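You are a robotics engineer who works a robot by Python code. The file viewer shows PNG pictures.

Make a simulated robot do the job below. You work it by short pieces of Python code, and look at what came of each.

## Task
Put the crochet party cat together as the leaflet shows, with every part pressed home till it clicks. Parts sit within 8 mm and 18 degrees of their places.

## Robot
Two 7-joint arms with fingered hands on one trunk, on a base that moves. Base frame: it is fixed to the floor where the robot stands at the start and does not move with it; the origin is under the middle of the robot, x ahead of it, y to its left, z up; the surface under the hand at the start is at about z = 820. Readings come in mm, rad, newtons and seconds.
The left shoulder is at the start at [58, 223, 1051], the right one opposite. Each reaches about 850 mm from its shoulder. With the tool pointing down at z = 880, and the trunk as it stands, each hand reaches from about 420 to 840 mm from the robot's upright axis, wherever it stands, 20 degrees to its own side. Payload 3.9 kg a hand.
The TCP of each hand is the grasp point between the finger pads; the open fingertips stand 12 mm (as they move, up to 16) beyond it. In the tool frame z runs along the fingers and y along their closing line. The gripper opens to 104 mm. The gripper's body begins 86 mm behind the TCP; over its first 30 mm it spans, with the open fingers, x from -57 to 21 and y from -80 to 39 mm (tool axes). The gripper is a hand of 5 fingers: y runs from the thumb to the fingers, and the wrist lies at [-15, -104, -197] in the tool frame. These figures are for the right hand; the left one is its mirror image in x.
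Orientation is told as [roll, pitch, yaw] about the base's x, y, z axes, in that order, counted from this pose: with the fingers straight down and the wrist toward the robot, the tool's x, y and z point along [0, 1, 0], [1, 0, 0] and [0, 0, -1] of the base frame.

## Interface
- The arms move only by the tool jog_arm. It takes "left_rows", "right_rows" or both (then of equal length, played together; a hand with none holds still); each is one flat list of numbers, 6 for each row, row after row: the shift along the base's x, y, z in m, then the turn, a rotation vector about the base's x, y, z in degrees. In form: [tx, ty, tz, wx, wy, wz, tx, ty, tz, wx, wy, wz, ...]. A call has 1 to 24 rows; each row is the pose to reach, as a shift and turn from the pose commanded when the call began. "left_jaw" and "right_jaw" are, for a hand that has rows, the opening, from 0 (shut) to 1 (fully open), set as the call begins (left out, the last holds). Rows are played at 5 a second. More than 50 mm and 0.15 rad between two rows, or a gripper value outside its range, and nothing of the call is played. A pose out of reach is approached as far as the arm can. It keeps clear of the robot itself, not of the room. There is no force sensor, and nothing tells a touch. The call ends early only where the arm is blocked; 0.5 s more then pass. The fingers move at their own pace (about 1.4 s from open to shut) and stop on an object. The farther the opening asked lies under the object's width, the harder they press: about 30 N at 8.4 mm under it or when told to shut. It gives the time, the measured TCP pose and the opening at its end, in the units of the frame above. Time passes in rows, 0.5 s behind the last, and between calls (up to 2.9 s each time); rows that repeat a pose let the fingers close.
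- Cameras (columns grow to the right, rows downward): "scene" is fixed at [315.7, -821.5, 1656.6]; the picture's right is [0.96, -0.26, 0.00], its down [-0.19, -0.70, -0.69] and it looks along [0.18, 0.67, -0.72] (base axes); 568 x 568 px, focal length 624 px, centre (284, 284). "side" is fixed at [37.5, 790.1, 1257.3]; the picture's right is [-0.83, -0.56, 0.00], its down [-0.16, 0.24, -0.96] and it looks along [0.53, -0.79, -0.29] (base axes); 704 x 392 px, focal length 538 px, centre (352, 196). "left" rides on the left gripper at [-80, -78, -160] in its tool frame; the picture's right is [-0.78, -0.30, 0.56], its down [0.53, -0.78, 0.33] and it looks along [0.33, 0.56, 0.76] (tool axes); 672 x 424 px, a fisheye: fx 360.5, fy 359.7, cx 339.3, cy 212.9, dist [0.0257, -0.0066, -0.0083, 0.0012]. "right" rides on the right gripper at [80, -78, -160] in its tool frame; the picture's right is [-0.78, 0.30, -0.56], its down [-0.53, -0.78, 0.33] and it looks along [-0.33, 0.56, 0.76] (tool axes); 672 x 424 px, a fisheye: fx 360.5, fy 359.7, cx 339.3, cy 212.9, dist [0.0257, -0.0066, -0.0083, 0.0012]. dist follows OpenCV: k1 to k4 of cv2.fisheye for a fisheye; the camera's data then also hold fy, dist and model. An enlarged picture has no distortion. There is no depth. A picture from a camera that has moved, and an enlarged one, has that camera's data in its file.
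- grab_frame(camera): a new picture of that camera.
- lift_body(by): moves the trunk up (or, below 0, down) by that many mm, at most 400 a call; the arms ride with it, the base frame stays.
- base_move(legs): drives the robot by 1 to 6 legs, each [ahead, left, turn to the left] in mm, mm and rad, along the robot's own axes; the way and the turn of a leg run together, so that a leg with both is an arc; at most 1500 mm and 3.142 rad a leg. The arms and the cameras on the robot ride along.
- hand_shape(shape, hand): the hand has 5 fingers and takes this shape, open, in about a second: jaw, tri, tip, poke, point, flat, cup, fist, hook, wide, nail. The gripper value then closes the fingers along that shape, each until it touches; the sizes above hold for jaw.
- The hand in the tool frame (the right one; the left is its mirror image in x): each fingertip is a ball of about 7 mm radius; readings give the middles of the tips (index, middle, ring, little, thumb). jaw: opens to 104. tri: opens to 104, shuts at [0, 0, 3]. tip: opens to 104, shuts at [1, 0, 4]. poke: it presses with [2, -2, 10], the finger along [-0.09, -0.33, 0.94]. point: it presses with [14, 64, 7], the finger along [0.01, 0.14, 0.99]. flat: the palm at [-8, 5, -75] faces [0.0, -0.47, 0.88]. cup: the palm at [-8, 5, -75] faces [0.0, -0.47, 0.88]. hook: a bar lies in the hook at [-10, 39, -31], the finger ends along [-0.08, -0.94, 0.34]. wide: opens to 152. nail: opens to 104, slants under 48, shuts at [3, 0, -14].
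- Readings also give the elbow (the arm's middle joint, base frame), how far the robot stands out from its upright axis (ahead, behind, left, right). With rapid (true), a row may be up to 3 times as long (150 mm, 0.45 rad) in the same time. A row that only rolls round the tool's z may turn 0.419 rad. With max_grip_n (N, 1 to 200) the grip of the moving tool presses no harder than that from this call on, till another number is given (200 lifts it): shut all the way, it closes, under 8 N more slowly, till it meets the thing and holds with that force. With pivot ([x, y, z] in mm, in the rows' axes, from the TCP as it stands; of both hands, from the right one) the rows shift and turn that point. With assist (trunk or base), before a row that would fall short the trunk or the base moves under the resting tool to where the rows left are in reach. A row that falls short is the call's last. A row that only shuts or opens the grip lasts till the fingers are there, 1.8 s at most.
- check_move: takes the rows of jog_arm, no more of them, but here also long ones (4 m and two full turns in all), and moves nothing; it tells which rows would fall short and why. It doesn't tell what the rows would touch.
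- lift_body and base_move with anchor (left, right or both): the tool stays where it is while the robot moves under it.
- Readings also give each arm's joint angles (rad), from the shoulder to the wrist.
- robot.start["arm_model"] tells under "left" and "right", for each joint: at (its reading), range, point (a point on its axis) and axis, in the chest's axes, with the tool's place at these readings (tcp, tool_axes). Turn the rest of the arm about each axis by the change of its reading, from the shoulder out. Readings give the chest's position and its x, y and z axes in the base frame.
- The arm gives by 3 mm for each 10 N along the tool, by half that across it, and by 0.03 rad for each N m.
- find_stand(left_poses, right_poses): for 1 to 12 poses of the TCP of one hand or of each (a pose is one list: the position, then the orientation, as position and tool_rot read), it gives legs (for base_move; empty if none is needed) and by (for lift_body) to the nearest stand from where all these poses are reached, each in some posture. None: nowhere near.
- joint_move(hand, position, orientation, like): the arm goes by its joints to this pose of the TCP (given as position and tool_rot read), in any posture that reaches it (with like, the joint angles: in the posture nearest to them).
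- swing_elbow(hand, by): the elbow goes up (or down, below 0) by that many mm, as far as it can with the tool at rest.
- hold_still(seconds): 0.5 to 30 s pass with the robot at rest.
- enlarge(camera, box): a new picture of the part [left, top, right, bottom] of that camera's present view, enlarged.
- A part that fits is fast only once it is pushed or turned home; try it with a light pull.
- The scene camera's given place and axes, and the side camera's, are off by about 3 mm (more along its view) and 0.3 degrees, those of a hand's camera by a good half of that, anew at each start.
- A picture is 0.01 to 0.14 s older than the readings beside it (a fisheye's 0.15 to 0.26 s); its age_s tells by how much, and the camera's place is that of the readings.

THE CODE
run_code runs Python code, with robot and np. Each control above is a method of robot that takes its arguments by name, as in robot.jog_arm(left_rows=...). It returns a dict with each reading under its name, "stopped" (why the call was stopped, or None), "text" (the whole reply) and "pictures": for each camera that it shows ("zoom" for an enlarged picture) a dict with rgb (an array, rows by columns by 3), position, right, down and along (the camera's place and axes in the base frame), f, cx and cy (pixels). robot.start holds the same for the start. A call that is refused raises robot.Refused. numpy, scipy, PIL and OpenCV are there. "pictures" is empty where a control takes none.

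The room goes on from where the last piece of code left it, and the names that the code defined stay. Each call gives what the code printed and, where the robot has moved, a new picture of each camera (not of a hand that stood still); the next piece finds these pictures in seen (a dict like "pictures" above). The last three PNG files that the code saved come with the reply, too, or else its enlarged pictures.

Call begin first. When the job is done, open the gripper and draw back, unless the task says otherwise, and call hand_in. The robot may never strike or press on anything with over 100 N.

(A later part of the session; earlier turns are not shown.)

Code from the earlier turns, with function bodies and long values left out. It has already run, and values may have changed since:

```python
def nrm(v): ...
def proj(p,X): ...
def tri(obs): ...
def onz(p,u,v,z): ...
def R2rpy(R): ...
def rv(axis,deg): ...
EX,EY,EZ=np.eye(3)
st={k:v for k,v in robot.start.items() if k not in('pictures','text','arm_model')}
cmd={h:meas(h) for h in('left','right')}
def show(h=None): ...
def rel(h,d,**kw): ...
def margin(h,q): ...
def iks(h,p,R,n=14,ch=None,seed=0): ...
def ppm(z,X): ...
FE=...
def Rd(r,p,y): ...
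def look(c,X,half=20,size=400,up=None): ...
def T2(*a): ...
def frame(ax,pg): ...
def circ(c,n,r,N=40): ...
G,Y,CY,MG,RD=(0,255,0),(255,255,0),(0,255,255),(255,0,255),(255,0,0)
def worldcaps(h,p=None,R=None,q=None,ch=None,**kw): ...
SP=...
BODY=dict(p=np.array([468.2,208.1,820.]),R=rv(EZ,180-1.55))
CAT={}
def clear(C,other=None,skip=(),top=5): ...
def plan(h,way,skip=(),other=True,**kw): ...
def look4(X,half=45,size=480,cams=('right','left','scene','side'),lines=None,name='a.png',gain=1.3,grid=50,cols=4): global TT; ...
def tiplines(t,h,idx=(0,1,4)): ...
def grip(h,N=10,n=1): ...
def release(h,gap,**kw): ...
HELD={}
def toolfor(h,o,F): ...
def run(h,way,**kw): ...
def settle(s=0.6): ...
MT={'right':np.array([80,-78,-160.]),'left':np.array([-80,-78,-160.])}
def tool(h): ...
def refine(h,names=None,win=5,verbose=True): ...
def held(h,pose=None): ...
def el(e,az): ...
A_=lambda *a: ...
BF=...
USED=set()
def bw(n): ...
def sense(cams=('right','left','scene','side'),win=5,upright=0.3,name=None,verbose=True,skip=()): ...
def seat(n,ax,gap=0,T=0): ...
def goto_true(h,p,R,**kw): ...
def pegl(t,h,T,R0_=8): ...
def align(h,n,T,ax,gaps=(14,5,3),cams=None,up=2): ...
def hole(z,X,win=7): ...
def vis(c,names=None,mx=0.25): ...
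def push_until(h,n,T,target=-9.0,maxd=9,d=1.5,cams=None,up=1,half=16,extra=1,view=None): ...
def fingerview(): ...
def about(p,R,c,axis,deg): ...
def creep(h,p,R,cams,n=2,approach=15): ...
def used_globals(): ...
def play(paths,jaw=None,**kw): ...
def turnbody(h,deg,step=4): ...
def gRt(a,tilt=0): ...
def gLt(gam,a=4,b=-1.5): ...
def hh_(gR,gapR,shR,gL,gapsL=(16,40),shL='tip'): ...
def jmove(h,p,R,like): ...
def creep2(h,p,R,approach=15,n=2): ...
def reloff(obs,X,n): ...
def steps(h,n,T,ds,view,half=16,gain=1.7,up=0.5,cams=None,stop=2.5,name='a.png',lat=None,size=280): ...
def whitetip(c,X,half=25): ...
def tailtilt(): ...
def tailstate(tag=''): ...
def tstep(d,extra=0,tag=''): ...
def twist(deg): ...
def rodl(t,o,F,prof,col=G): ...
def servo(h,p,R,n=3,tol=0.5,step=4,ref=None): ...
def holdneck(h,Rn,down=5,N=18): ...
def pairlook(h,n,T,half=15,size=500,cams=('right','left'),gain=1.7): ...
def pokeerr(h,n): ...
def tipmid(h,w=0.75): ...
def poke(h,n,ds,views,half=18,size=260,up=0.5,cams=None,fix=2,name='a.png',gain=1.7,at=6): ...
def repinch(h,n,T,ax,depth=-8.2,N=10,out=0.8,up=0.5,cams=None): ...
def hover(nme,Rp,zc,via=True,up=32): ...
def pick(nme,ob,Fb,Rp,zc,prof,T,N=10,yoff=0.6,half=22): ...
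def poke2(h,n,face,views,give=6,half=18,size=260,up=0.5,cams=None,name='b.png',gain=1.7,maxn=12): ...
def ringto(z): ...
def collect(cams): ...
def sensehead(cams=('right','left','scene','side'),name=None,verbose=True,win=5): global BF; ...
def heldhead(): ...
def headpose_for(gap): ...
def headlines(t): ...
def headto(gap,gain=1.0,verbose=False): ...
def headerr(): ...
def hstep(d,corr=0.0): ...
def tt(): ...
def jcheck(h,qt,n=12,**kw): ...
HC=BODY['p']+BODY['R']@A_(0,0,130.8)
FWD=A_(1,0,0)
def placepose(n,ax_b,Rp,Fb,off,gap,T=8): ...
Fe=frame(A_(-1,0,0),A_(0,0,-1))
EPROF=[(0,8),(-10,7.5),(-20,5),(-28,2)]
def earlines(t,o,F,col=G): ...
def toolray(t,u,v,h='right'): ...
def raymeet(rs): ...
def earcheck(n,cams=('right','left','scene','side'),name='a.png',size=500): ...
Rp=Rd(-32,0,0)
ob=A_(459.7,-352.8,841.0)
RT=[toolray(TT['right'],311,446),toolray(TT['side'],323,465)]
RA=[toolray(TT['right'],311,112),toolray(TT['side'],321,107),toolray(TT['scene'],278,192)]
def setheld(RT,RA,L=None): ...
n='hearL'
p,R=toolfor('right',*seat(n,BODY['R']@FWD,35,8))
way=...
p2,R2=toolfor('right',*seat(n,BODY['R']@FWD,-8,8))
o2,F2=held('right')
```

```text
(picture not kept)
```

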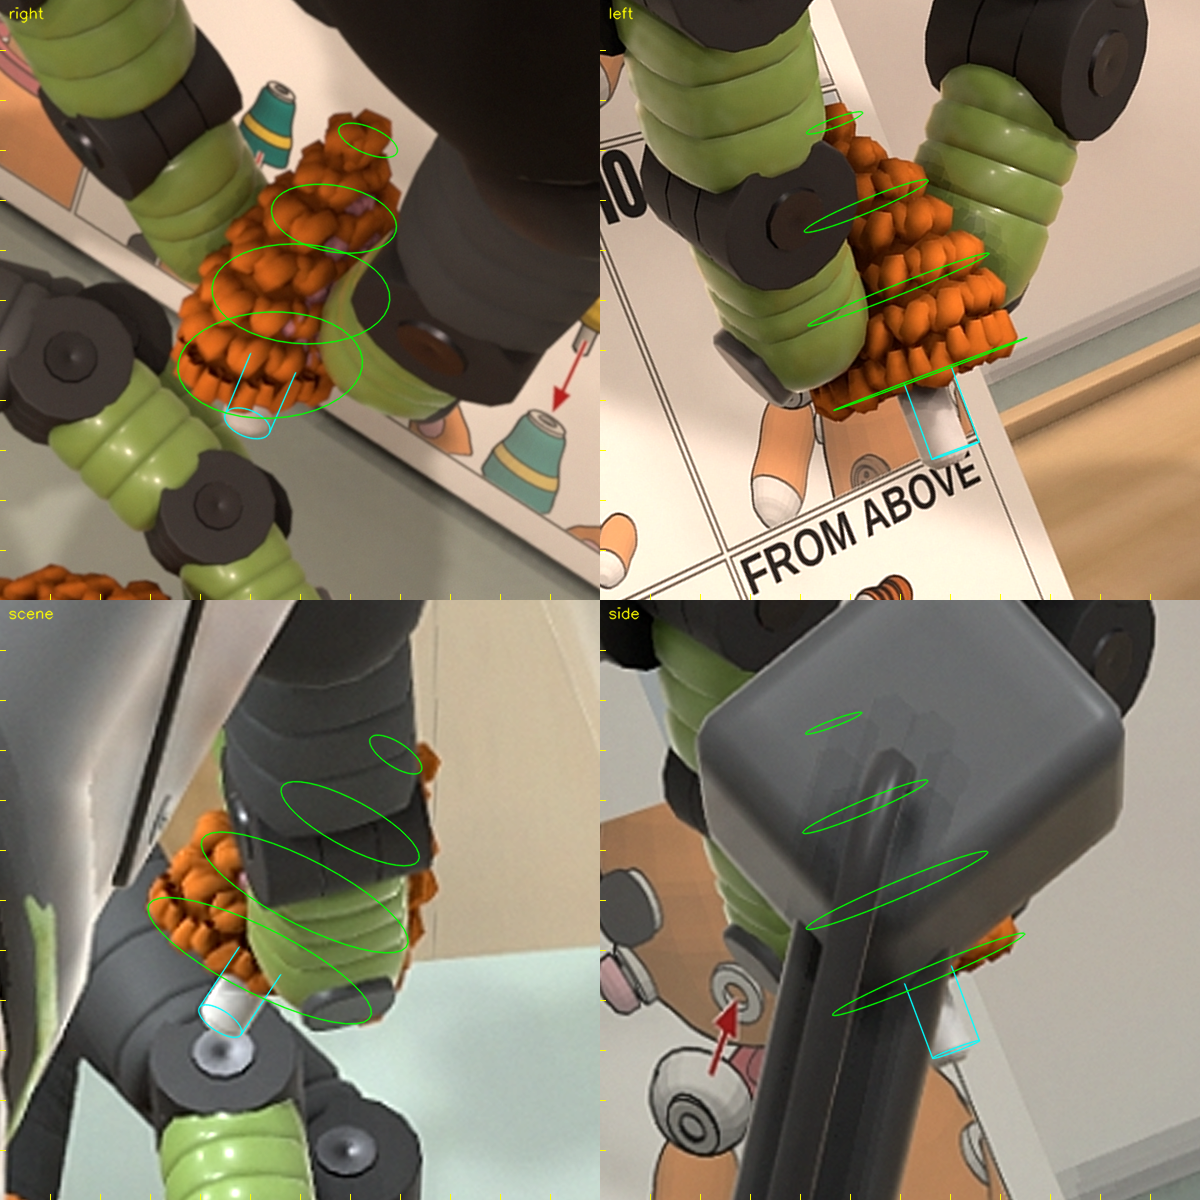

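```python
RT=[toolray(TT['right'],244,422),toolray(TT['left'],349,458),toolray(TT['scene'],222,420),toolray(TT['side'],356,454)];RA+=[toolray(TT['right'],360,138)]
setheld(RT,RA)
ALL=('right','left','scene','side')
align('right',n,8,FWD,gaps=(18,7,2.5),cams=ALL,up=0.5)
pairlook('right',n,8,half=13,size=600,cams=('right','left','scene'),gain=1.7)
```

```text
tip [10.26 -3.54 20.19] was [10.29 -4.08 19.76] [0.01 0.32 0.25 0.42] apex [-8.44 -3.95 -9.79] [0.52 0.56 0.41 0.59] len 35.32754519415512 dir change 0.894837001790525
gap 19.02 lateral [ 0.06 -0.04 -0.04] angle 0.3 ax in body [1. 0. 0.]
gap 7.41 lateral [ 0.28 -0.08 -0.17] angle 0.1 ax in body [ 1.  0. -0.]
gap 3.58 lateral [-0.44 -0.2   0.24] angle 0.4 ax in body [ 1. -0. -0.]
at 1408 s; pictures: scene, right, side, z.png, a.png
```

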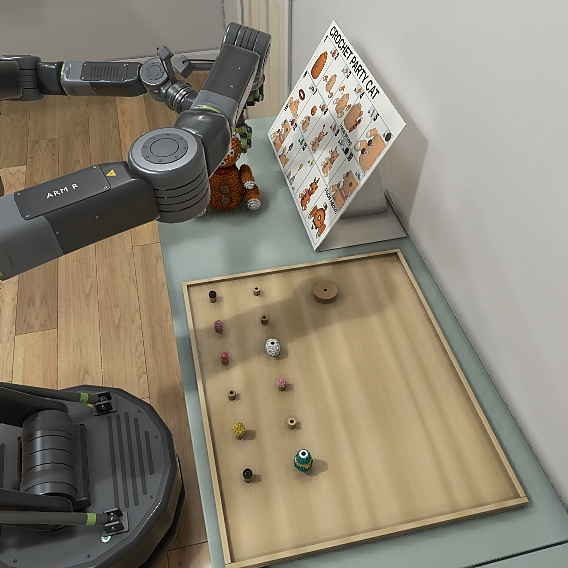

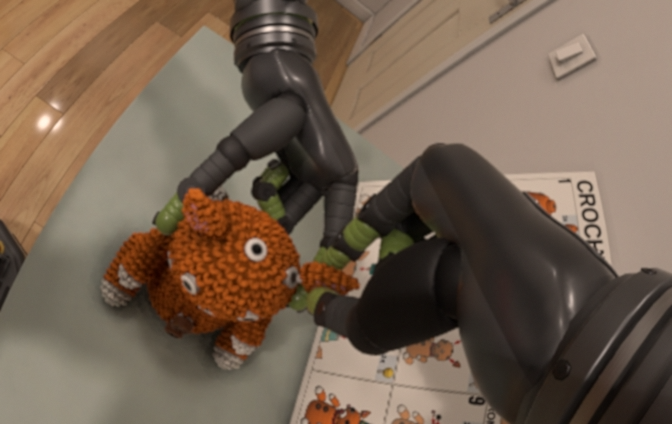

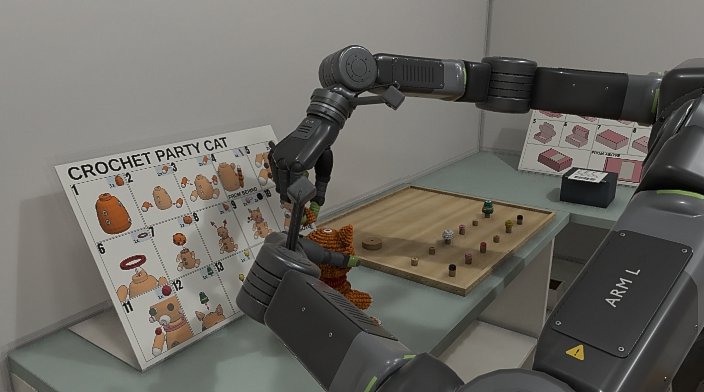

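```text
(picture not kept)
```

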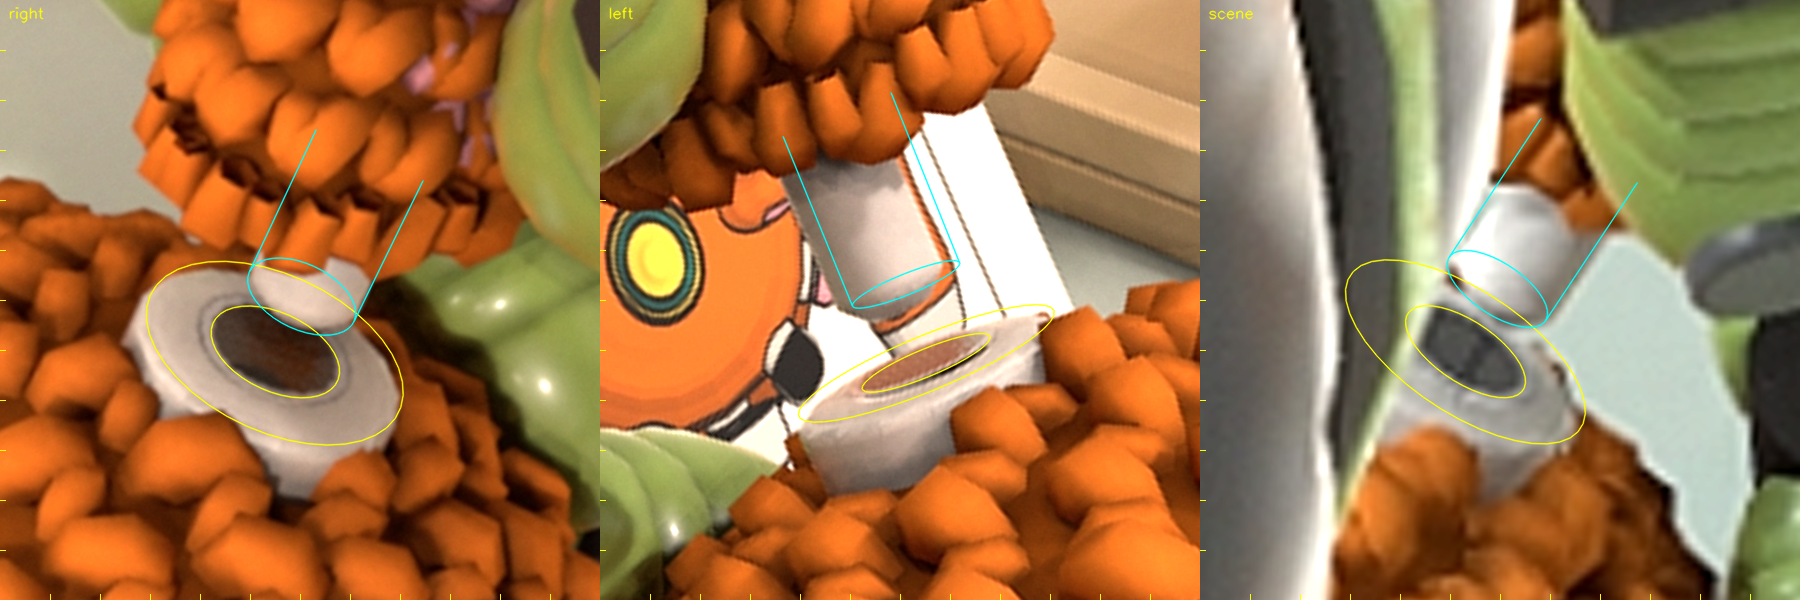

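```python
steps('right',n,8,[3,2.5,2.5,2,1.5,1.5,1.5],('right','left','scene'),half=16,cams=ALL,lat=A_(0.3,0.15,-0.15),gain=1.7,size=270);print(st['right_fingertips'])
```

```text
cmd 0.6 gap -0.62 socket moved 0.05 hand lag -1.25 grip 7.8
cmd -1.9 gap -2.42 socket moved 0.10 hand lag -0.61 grip 7.9
cmd -4.4 gap -4.33 socket moved 0.17 hand lag -0.09 grip 7.9
cmd -6.4 gap -7.06 socket moved 0.08 hand lag -0.72 grip 7.9
cmd -7.9 gap -7.96 socket moved 0.10 hand lag -0.15 grip 7.9
cmd -9.4 gap -8.50 socket moved 0.21 hand lag 0.70 grip 8.1
cmd -10.9 gap -8.52 socket moved 0.37 hand lag 2.03 grip 8.2
[[1.2, 8.7, 4.8], [-8.5, -3.1, -57.2], [-25.1, -5.4, -64.4], [-35.3, -5.7, -69.9], [0.6, -14.9, 2.7]]
at 1416 s; pictures: scene, right, side, z.png, a.png
```

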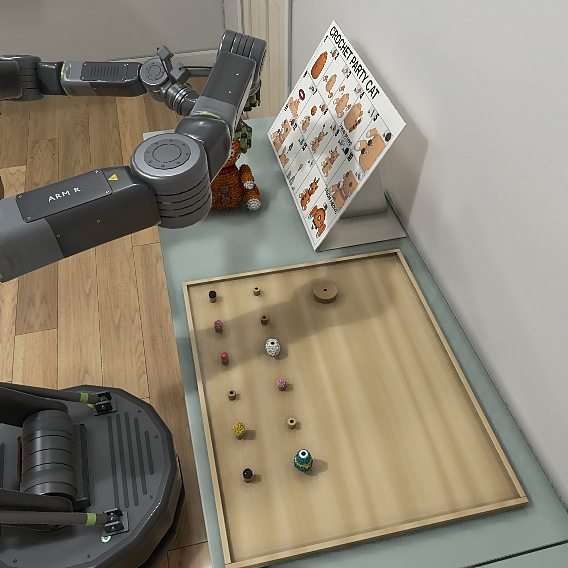

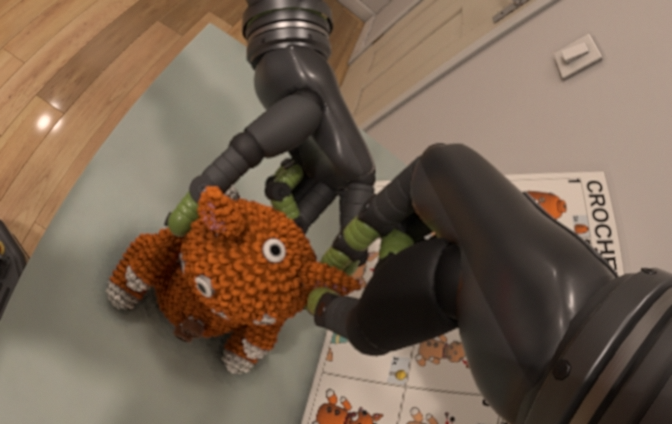

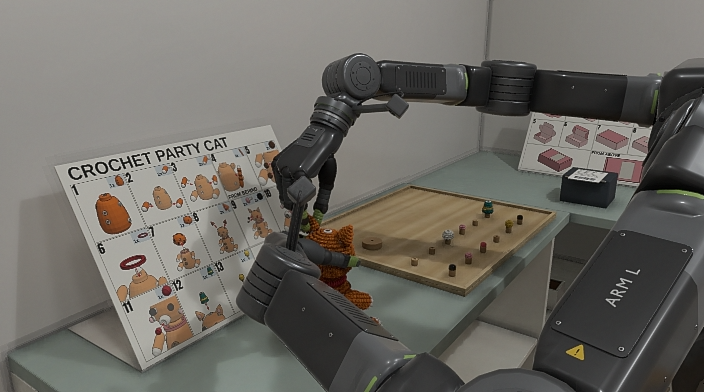

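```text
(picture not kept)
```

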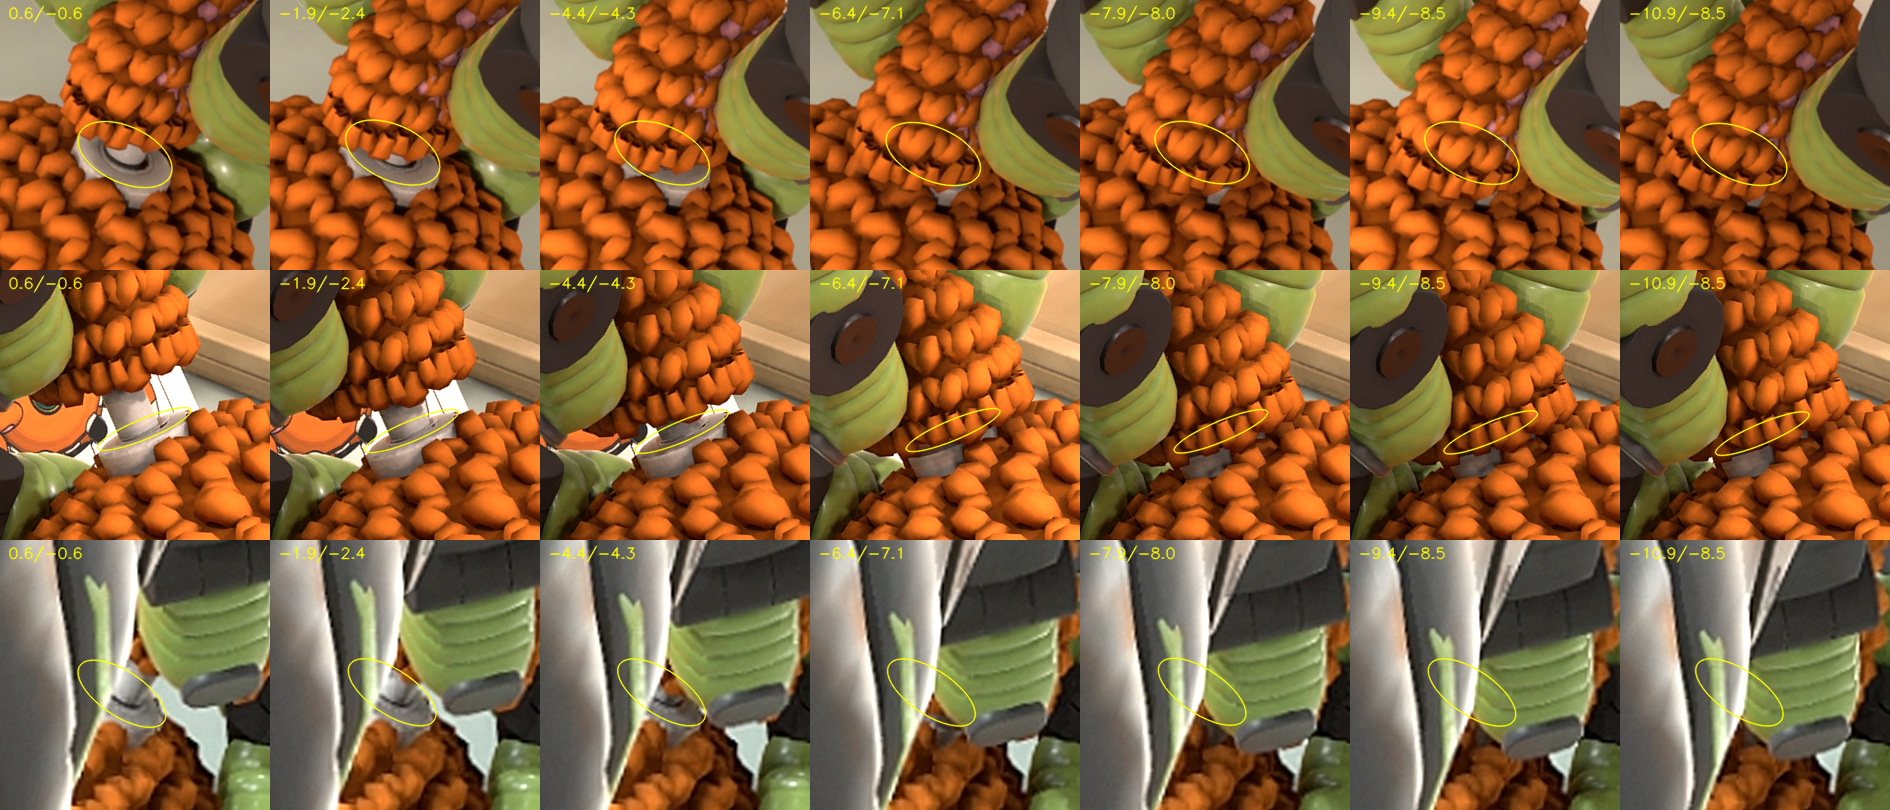

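```python
steps('right',n,8,[1.5,-4.5,-1.5,-1.5,-1,-1],('right','left'),half=16,cams=ALL,gain=1.7,size=320);print(st['right_fingertips'])
```

```text
cmd -10.0 gap -8.80 socket moved 0.04 hand lag 1.17 grip 8.5
cmd -5.5 gap -8.07 socket moved -0.02 hand lag -2.53 grip 8.5
cmd -4.0 gap -7.87 socket moved -0.18 hand lag -3.68 grip 8.5
cmd -2.5 gap -6.92 socket moved -0.67 hand lag -3.74 grip 8.3
cmd -1.5 gap -6.08 socket moved -1.03 hand lag -3.53 grip 8.2
cmd -0.5 gap -4.03 socket moved -0.93 hand lag -2.58 grip 6.9
[[0.5, 8.2, 5.2], [-8.5, -3.1, -57.2], [-25.1, -5.4, -64.4], [-35.3, -5.7, -69.9], [1.1, -14.0, 3.3]]
at 1423 s; pictures: scene, right, side, z.png, a.png
```

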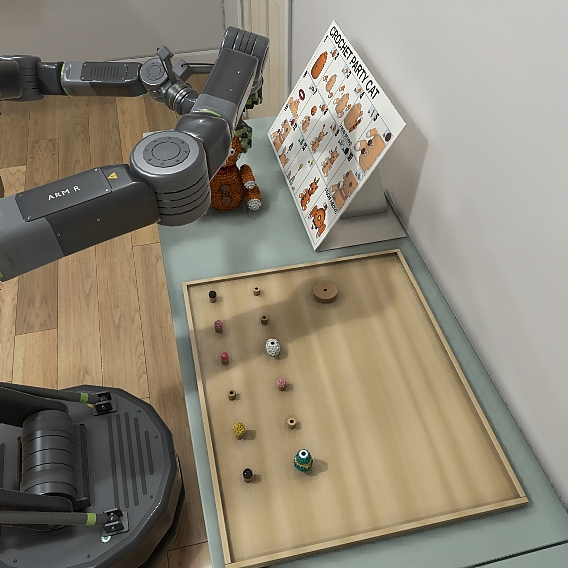

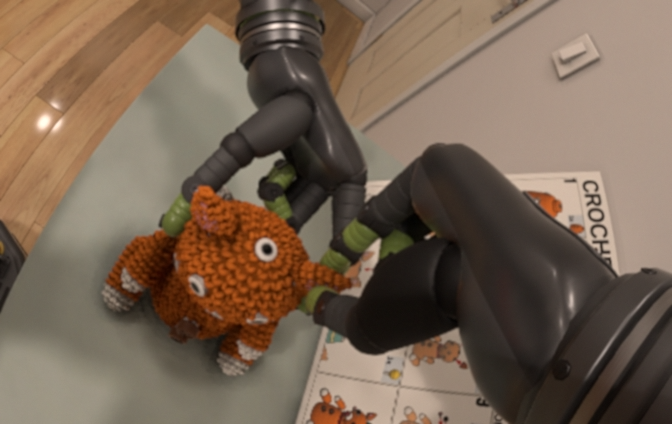

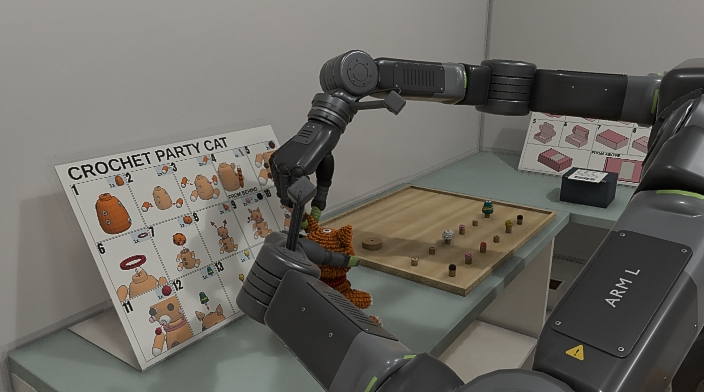

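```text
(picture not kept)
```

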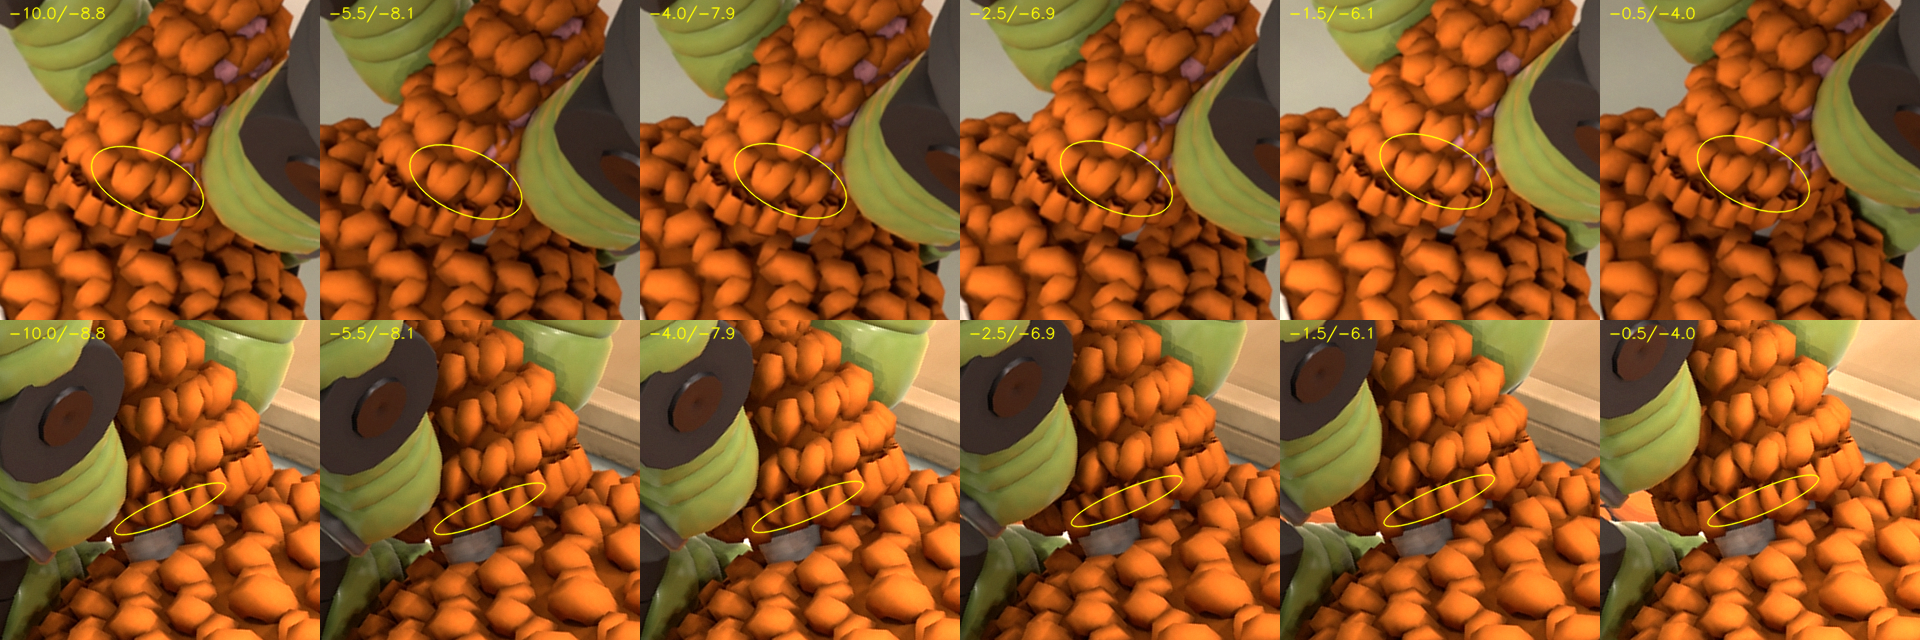

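```python
release('right',24);settle();rel('right',bw(n)[1]*20+[0,0,15],step=8)
USED.add(n);s_,nn_=BF[n];CAT['earL']=[(s_+nn_*6+np.cross(FWD,nn_)*k,s_+nn_*25,r) for k,r in ((-6,7),(6,7))]
Rv=Rd(10,0,55);pc=HC+[0,-10,260];pv=pc-Rv@MT['right'];print(pv)
way=[(cmd['right'][0]+[0,-20,35],cmd['right'][1]),(pv,Rv)];plan('right',way)
run('right',way);settle();sense(upright=0.5)
def bothears(t):
    L=[]
    for m in ('hearL','hearR'):
        o,F=seat(m,BODY['R']@FWD,-8,8);L+=[(np.array([o-F[:,1]*3-F[:,2]*22,o-F[:,1]*3+F[:,2]*22]),CY),(np.array([o,o-F[:,1]*29]),G)]
    return L
look4(HC+[0,0,35],half=60,size=900,cams=('right','left'),gain=1.4,lines=bothears)
```

```text
[ 559.5   233.68 1039.43]
right [ 516.78  190.05 1066.31] ik True mg 0.25 [(29.4, 'cat_earL', 't0'), (52.6, 'OTHER', 't0'), (57.9, 'cat_head', 't0'), (78.5, 'cat_earR', 't0')]
right [ 559.5   233.68 1039.43] ik True mg 0.07 [(34.6, 'cat_earL', 't4'), (49.9, 'OTHER', 't4'), (66.7, 'cat_head', 't4'), (93.4, 'cat_earR', 't4')]
every row is in reach
seen right:headtop left:headtop left:muz(0.4) scene:headtop scene:heyeL scene:heyeR scene:hchkL scene:hchkR scene:hmuz side:headtop +2 static
body [472.46 209.82 820.59] rpy [  0.78  -0.14 -95.38] moved [-0.85  0.12 -0.06  0.08  0.08  0.02] {'right': [1.15, -0.43, -0.1], 'left': [-0.29, -0.56, -1.05]}
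at 1430 s; pictures: scene, right, side, z.png, a.png
```

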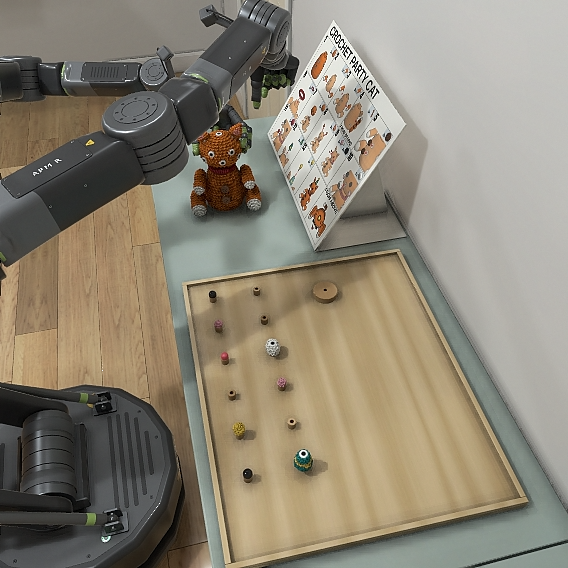

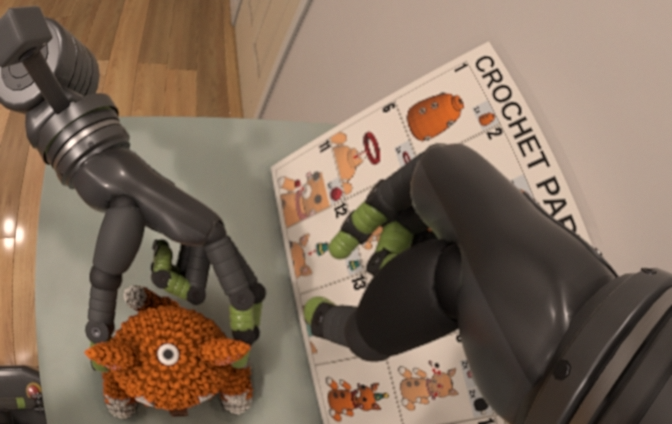

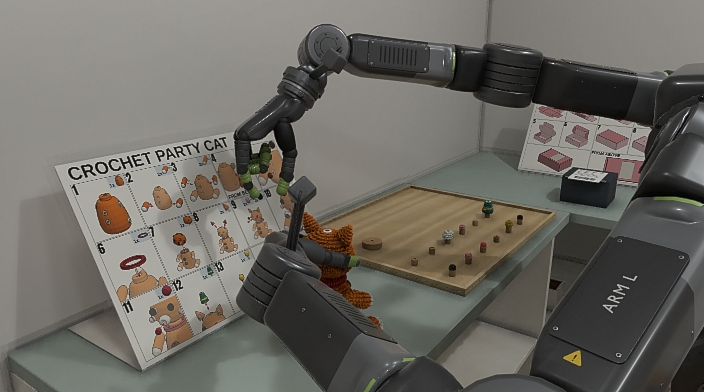

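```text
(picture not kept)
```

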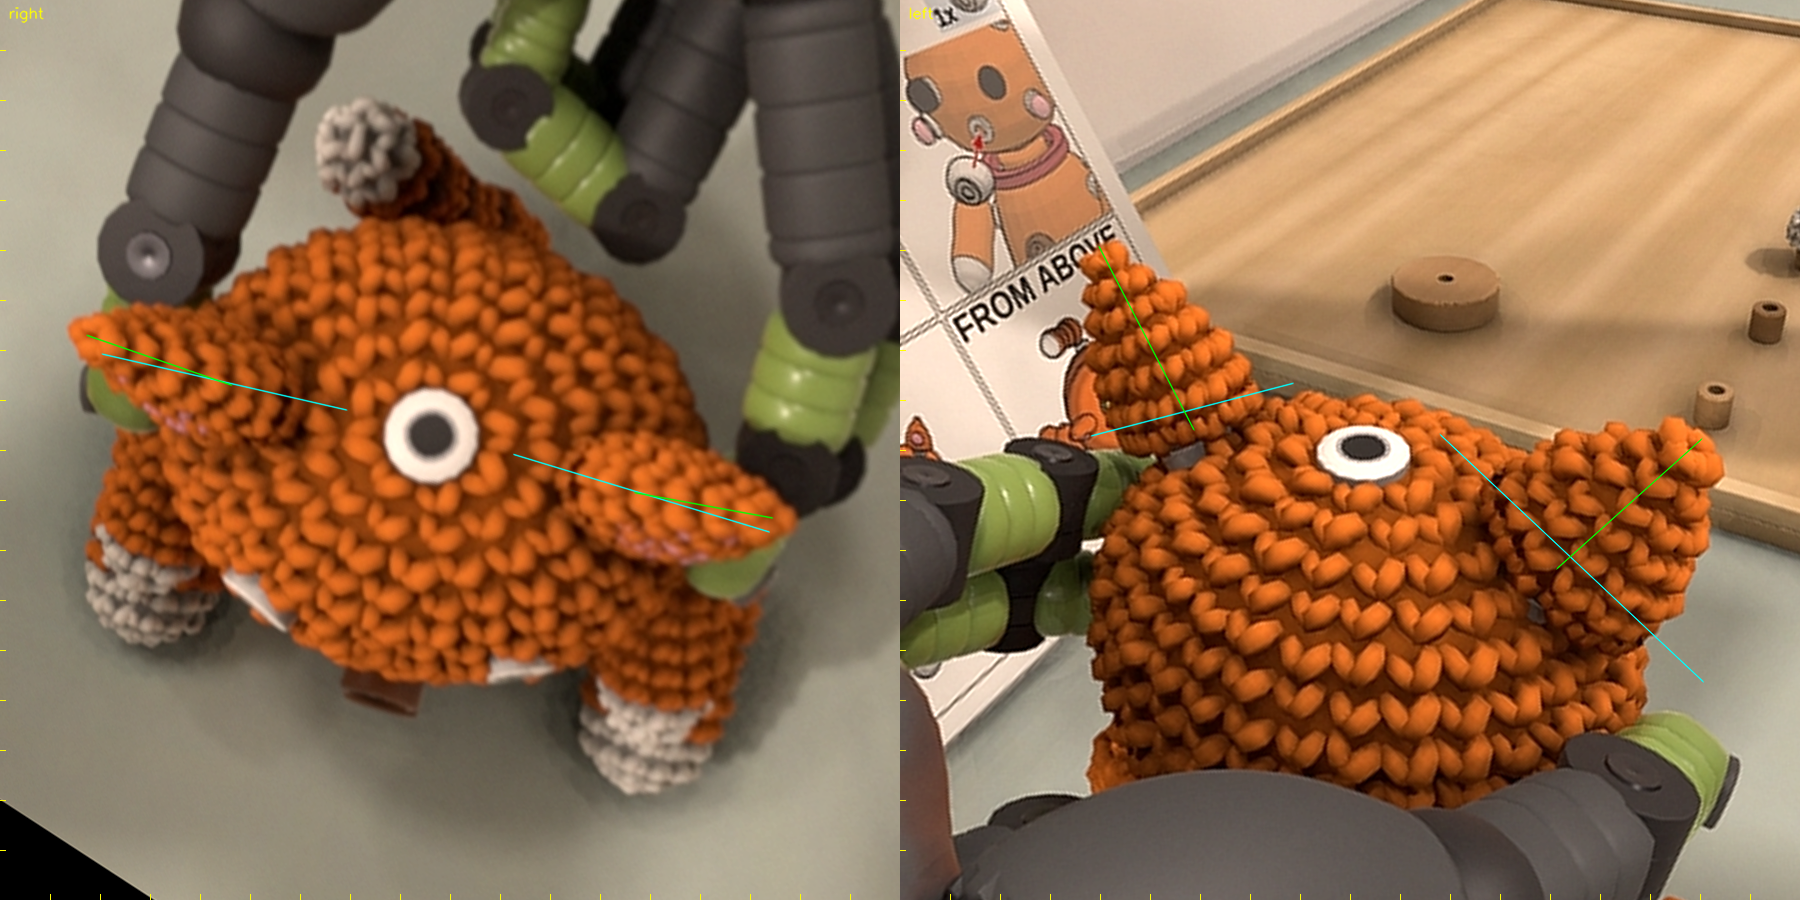

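```python
for nme in ('eye1','eye2','chk1','chk2','nose','pom'):
    o=[]
    for ps in (-40,-20,0,20,40):
        Rp=Rd(-30,0,ps);qs=iks('right',SP[nme]+[0,0,3],Rp,n=5)
        qs=[q for q in qs if q[5]<0]
        o.append((ps,round(margin('right',qs[0]),2) if qs else None,clear(worldcaps('right',SP[nme]+[0,0,3],Rp,qs[0] if qs else None,gap=24,shape='tip'),None,(nme,'tray','table'),1)[0][:2]))
    print(nme,o)
def facepose(n,tilt=30,spin=0,d=5,gap=0):
    s_,nn=bw(n);pg=-nn;yv=nrm(np.cross(pg,EZ));yv=rv(pg,spin)@yv
    z=rv(yv,-tilt)@pg;R=np.stack([np.cross(yv,z),yv,z],1);return s_+nn*(d+gap)-3.7*z,R
for n in ('heyeR','hchkR','heyeL','hchkL','hmuz'):
    for sp in (-30,0,30):
        p,R=facepose(n,30,sp);qs=iks('right',p,R,n=8);qs=[q for q in qs if q[5]<0] or qs
        print(n,sp,np.degrees(R2rpy(R)).round(),'pg in tool',R.T@-bw(n)[1],[(np.round(q,1).tolist(),round(margin('right',q),2)) for q in qs[:1]],clear(worldcaps('right',p,R,qs[0] if qs else None,gap=12,shape='tip'),worldcaps('left'),('cat_head',),2))
```

```text
eye1 [(-40, 0.23, (18.8, 'rim')), (-20, 0.27, (16.3, 'rim')), (0, 0.29, (16.0, 'rim')), (20, 0.29, (17.4, 'rim')), (40, 0.22, (11.4, 'rim'))]
eye2 [(-40, 0.18, (15.2, 'hat')), (-20, 0.28, (14.8, 'rim')), (0, 0.21, (14.5, 'rim')), (20, 0.21, (16.1, 'rim')), (40, 0.29, (18.6, 'rim'))]
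chk1 [(-40, 0.25, (18.6, 'rim')), (-20, 0.26, (16.1, 'rim')), (0, 0.25, (15.8, 'rim')), (20, 0.2, (17.3, 'rim')), (40, 0.11, (19.2, 'rim'))]
chk2 [(-40, 0.22, (25.3, 'muz')), (-20, 0.26, (32.1, 'muz')), (0, 0.39, (41.0, 'muz')), (20, 0.34, (29.3, 'muz')), (40, 0.34, (19.1, 'muz'))]
nose [(-40, 0.22, (18.4, 'rim')), (-20, 0.21, (15.9, 'rim')), (0, 0.19, (15.6, 'rim')), (20, 0.1, (17.2, 'rim')), (40, 0.06, (19.5, 'rim'))]
pom [(-40, 0.13, (19.0, 'rim')), (-20, 0.19, (16.6, 'rim')), (0, 0.14, (16.3, 'rim')), (20, 0.11, (18.1, 'rim')), (40, 0.15, (21.3, 'rim'))]
heyeR -30 [ 51. -30. -26.] pg in tool [0.5  0.   0.87] [([0.5, -0.1, -1.2, 1.9, -0.7, -1.3, 1.7], 0.29)] [(16.7, 'OTHER', 't4'), (25.5, 'cat_earR', 't4')]
heyeR 0 [ 52.   0. -30.] pg in tool [0.5  0.   0.87] [([0.7, -0.2, -1.0, 1.9, -0.3, -1.6, 1.9], 0.25)] [(16.2, 'OTHER', 't4'), (20.2, 'cat_earR', 't4')]
heyeR 30 [ 51.  30. -34.] pg in tool [ 0.5  -0.    0.87] [([0.9, -0.1, -1.0, 1.9, 0.3, -1.7, 2.3], 0.31)] [(17.3, 'cat_earR', 't4'), (19.6, 'OTHER', 't4')]
hchkR -30 [ 70. -30. -60.] pg in tool [0.5  0.   0.87] [([0.4, -0.4, -1.2, 1.5, -1.4, -1.5, 2.2], 0.04)] [(4.6, 'OTHER', 't4'), (20.9, 'cat_armR', 't4')]
hchkR 0 [ 69.   0. -55.] pg in tool [0.5  0.   0.87] [([0.4, -0.4, -1.1, 1.7, -1.0, -1.5, 2.3], 0.04)] [(-0.7, 'OTHER', 't4'), (24.4, 'cat_ring', 't0')]
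hchkR 30 [ 70.  30. -50.] pg in tool [0.5  0.   0.87] [([1.8, -0.2, -2.0, 1.9, 0.6, -1.5, -2.4], 0.19)] [(-2.2, 'OTHER', 't4'), (18.5, 'cat_ring', 't0')]
heyeL -30 [ 50. -30.  24.] pg in tool [ 0.5  -0.    0.87] [([1.0, 0.3, -1.1, 1.7, 0.8, -0.4, 0.9], 0.71)] [(15.2, 'OTHER', 't0'), (16.6, 'cat_earL', 'f0')]
heyeL 0 [52.  0. 19.] pg in tool [0.5  0.   0.87] [([1.2, 0.3, -1.3, 1.6, 1.1, -0.7, 1.3], 0.69)] [(12.7, 'OTHER', 't0'), (19.3, 'cat_earL', 'f0')]
heyeL 30 [50. 30. 14.] pg in tool [ 0.5  -0.    0.87] [([1.4, 0.2, -1.2, 1.3, 1.5, -1.1, 1.3], 0.56)] [(13.7, 'OTHER', 'f0'), (26.2, 'cat_earL', 't0')]
hchkL -30 [ 68. -30.  40.] pg in tool [ 0.5  -0.    0.87] [([0.9, -0.1, -0.6, 1.0, 1.9, -1.0, -0.5], 0.33)] [(-0.3, 'OTHER', 't0'), (18.6, 'cat_ring', 't4')]
hchkL 0 [67.  0. 44.] pg in tool [0.5  0.   0.87] [([1.1, -0.0, -0.8, 0.9, 1.8, -1.1, 0.1], 0.37)] [(0.8, 'OTHER', 't0'), (24.5, 'cat_ring', 't4')]
hchkL 30 [68. 30. 48.] pg in tool [0.5  0.   0.87] [([1.4, -0.3, -0.5, 0.1, 1.4, -1.5, 0.2], 0.05)] [(2.2, 'OTHER', 't0'), (20.3, 'cat_armL', 'f0')]
hmuz -30 [ 69. -30. -10.] pg in tool [0.5  0.   0.87] [([0.4, 0.1, -0.9, 1.8, -0.4, -0.5, 1.6], 0.49)] [(16.5, 'cat_ring', 't4'), (21.3, 'body', 't4')]
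hmuz 0 [68.  0. -5.] pg in tool [0.5  0.   0.87] [([0.6, 0.1, -0.9, 1.9, 0.2, -0.9, 1.7], 0.54)] [(22.5, 'cat_ring', 't0'), (25.9, 'body', 't0')]
hmuz 30 [69. 30. -1.] pg in tool [0.5  0.   0.87] [([0.9, 0.2, -1.0, 1.8, 0.8, -1.0, 1.9], 0.6)] [(16.3, 'cat_ring', 't0'), (21.1, 'body', 't0')]
at 1430 s; pictures: none, as the robot has not moved
```

```python
def holdhead(backoff=10,dyaw=0,N=12,dz=0,cams=('left','scene','side')):
    global HC
    sense(cams=cams,verbose=False);HC=BODY['p']+BODY['R']@A_(0,0,130.8);by=np.degrees(np.arctan2(BODY['R'][1,0],BODY['R'][0,0]))
    Rh=rv([0,0,1],by+90+dyaw)@Rd(-70,0,0);f_=el(0,by+dyaw);ph=HC-6*Rh[:,2]-backoff*f_+[0,0,dz]+2.5*Rh[:,1]
    goto_true('left',ph,Rh,step=5,dstep=3);settle();sense(cams=cams,verbose=False);e_=ph-tool('left')[0];print('err',-e_)
    if np.linalg.norm(e_)>0.8: rel('left',e_*0.7);settle()
    grip('left',4);grip('left',N);settle();sense(cams=cams,upright=0.5)
Rp=Rd(-30,0,0)
pp=A_(*SP['eye1'][:2],846)-3.7*Rp[:,2]
way=[([540,150,1070],Rd(5,0,50)),([470,20,1040],Rd(-10,0,20)),(pp+[0,0,100],Rp),(pp+[0,0,30],Rp)]
plan('right',way);run('right',way);release('right',28)
release('left',100);settle();holdhead()
refine('right');ob=SP['eye1'].copy()
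look4(ob,half=14,size=500,cams=ALL,gain=1.8,lines=lambda t:[(circ(ob,ob-t['position'],6.5),G),(circ(A_(*ob[:2],828),EZ,6.35),CY)])
```

```text
right [ 540.  150. 1070.] ik True mg 0.19 [(38.7, 'cat_earL', 't4'), (59.3, 'OTHER', 't0'), (70.6, 'cat_head', 't4'), (99.9, 'cat_earR', 't4')]
right [ 470.   20. 1040.] ik True mg 0.49 [(75.7, 'cat_earL', 't0'), (99.4, 'cat_head', 't0'), (103.2, 'OTHER', 't0'), (125.9, 'cat_earR', 't0')]
right [394.18 -67.2  949.2 ] ik True mg 0.40 [(87.2, 'eye1', 't0'), (101.3, 'rim', 't4'), (109.0, 'chk1', 't0'), (111.3, 'tray', 't0')]
right [394.18 -67.2  879.2 ] ik True mg 0.29 [(21.2, 'eye1', 't0'), (36.1, 'rim', 't4'), (41.3, 'tray', 't0'), (47.3, 'table', 't0')]
every row is in reach
err [ 0.31  1.07 -0.85]
left gap 87.7 [[-8.0, 50.3, 5.2], [8.4, 38.7, 3.8], [24.5, -6.2, -61.5], [35.3, -7.9, -68.2], [0.1, -51.2, 4.2]]
left gap 84.9 [[-8.1, 45.9, 6.2], [9.1, 39.1, 3.9], [24.5, -4.2, -65.2], [36.8, -6.1, -71.0], [-0.1, -49.0, 3.9]]
seen left:headtop left:muz(0.5) scene:headtop scene:heyeL scene:heyeR scene:hchkL scene:hmuz side:headtop +2 static
body [473.47 209.13 820.31] rpy [ -0.03   0.23 -95.44] moved [ 0.53 -0.11  0.24  0.19  0.2  -0.35] {'left': [0.19, 0.41, -2.02]}
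at 1443 s; pictures: scene, right, left, side, z.png, a.png
```

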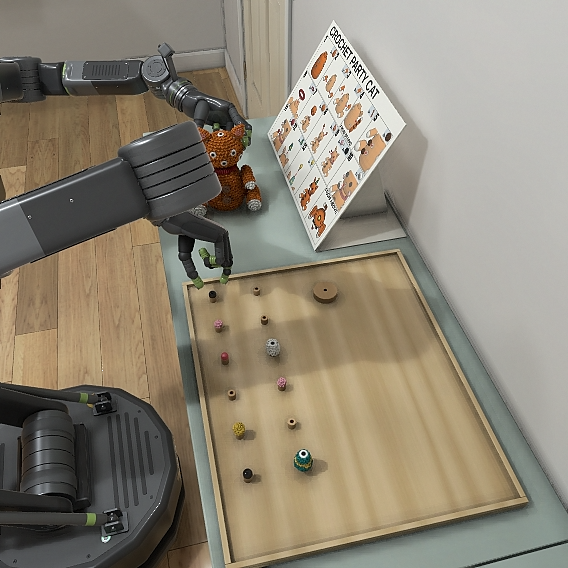

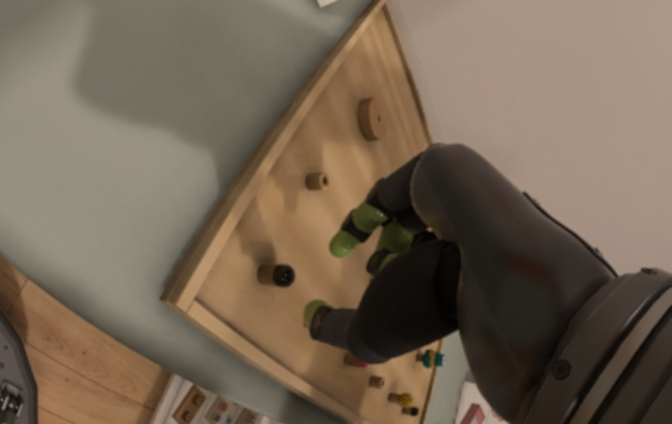

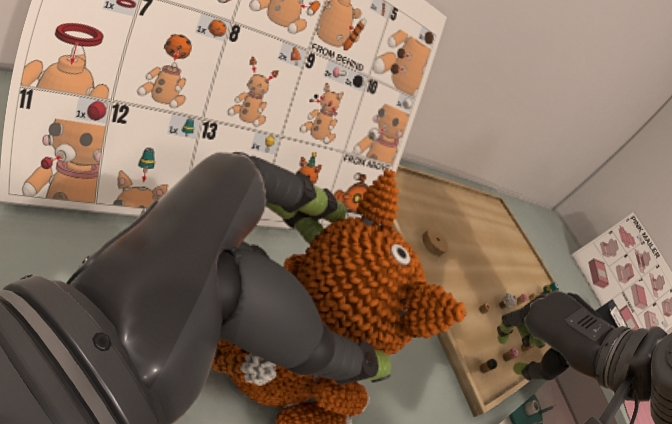

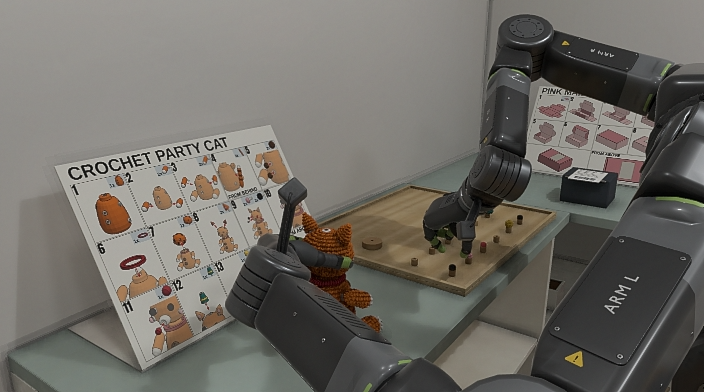

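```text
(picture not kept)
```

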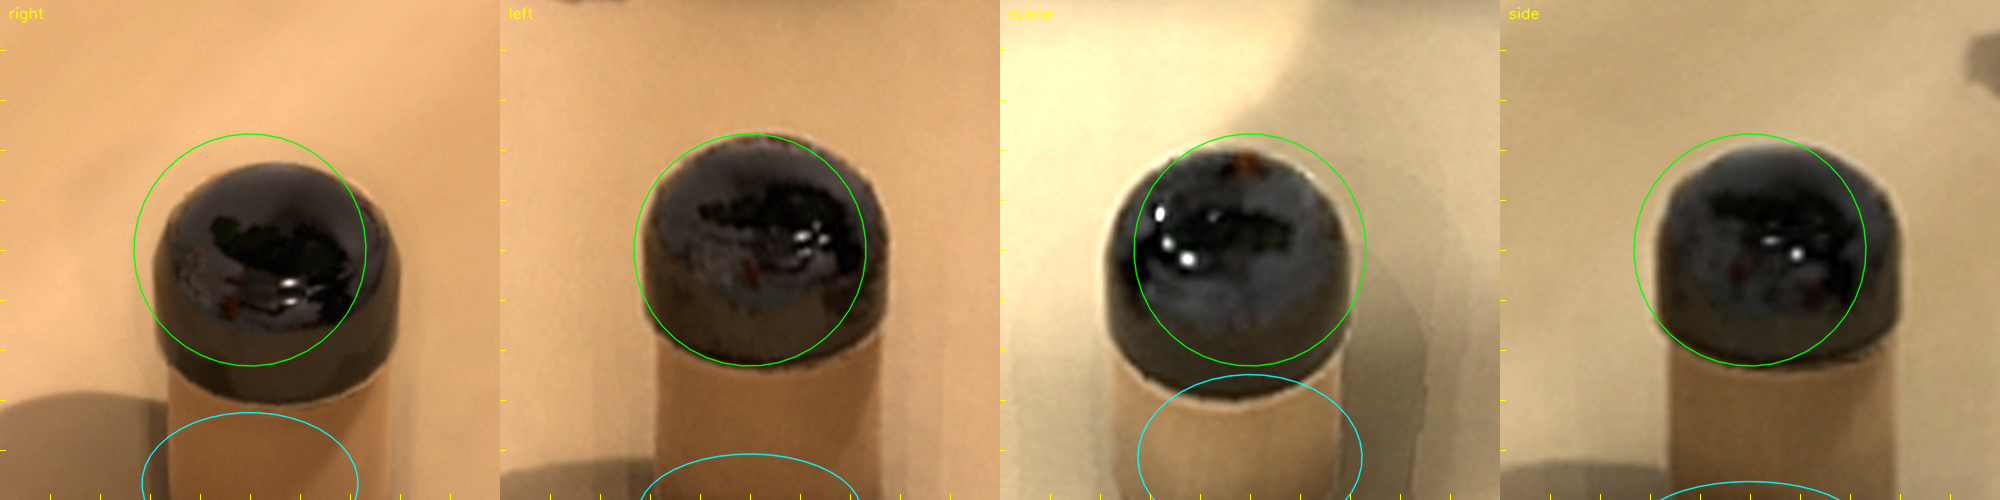

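```python
E4=dict(TT)
def retri(nm,cams=('scene','side')):
    ob=[]
    for c in cams:
        t=look(c,FE[nm],16,200);hh=None if t is None else hole(t,FE[nm],5)
        if hh is not None: ob.append((t,hh[0],hh[1]));print(nm,c,'off px',(np.array(hh[:2])-proj(t,FE[nm]))/ppm(t,FE[nm]))
    if len(ob)>1: X,e=tri(ob);print(nm,X,FE[nm],e);return X
for nm in ('muz','hat'): retri(nm)
look4(HC+BODY['R']@A_(-12,42,8),half=40,size=600,cams=('left','scene','side'),gain=1.5,lines=lambda t:tiplines(t,'left',(0,1)))
```

```text
muz scene off px [-1.04  0.37]
hat scene off px [-0.4   0.42]
at 1443 s; pictures: a.png
```

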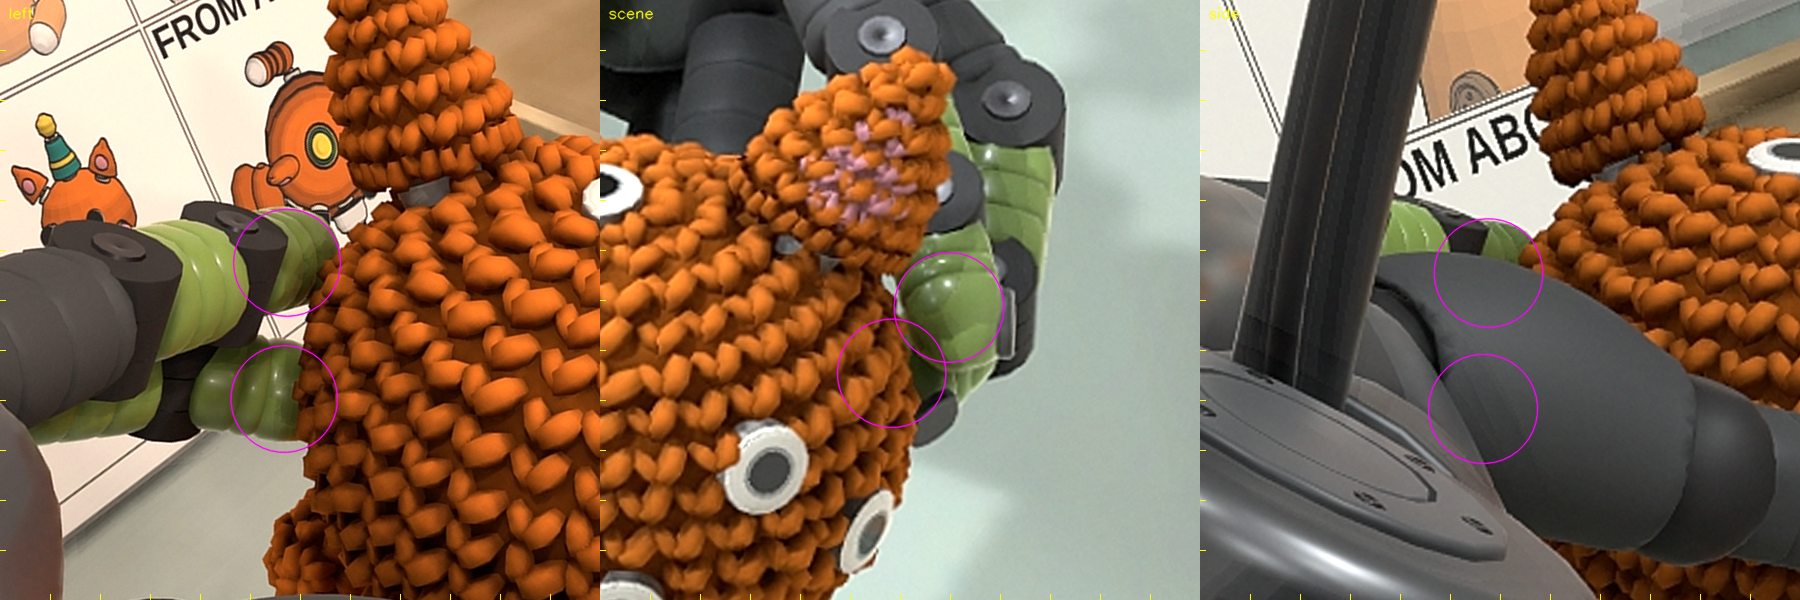

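```python
for nm in ('muz','hat'):
    t=look('scene',FE[nm],16,200);hh=hole(t,FE[nm],5);FE[nm]=onz(t,hh[0],hh[1],FE[nm][2]);SP[nm]=FE[nm].copy();print(nm,FE[nm])
release('left',100);settle();holdhead(dz=-5)
# eye: centre of the rim (top of the cylinder part) 
Xe=T2((E4['right'],277,272),(E4['left'],266,246),(E4['scene'],228,262),(E4['side'],279,250));print(Xe)
EYEP=[(0,6.9),(-4.2,6.9),(-7,5.2),(-8.7,2.5)]
ob=A_(Xe[0],Xe[1],840.4);Fb=frame(A_(-1,0,0),-EZ);refine('right')
look4(ob+[0,0,3],half=14,size=500,cams=ALL,gain=1.8,lines=lambda t:rodl(t,ob,Fb,EYEP)+[(circ(A_(*ob[:2],828),EZ,6.35),CY)])
```

```text
muz [ 466.08 -213.56  856.56]
hat [ 456.15 -423.4   869.7 ]
err [-0.66 -0.01  0.42]
left gap 83.8 [[-7.8, 53.0, 5.5], [7.9, 40.5, 3.4], [25.0, -6.5, -62.0], [36.0, -6.8, -66.4], [-0.3, -50.2, 2.7]]
left gap 82.7 [[-8.4, 46.6, 6.0], [7.9, 40.5, 3.4], [24.7, -4.2, -64.9], [37.2, -6.7, -70.2], [-0.1, -46.7, 4.3]]
seen left:headtop scene:headtop scene:heyeL scene:heyeR scene:hchkL scene:hmuz side:headtop +2 static
body [473.59 209.01 820.41] rpy [ -0.17   0.2  -95.72] moved [ 0.47 -0.36  0.3   0.19  0.35 -0.34] {'left': [-0.63, 0.52, -1.64]}
  tri resid [0.81 0.52 0.05 0.44]
[392.85 -69.5  844.79]
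at 1451 s; pictures: scene, left, side, z.png, a.png
```

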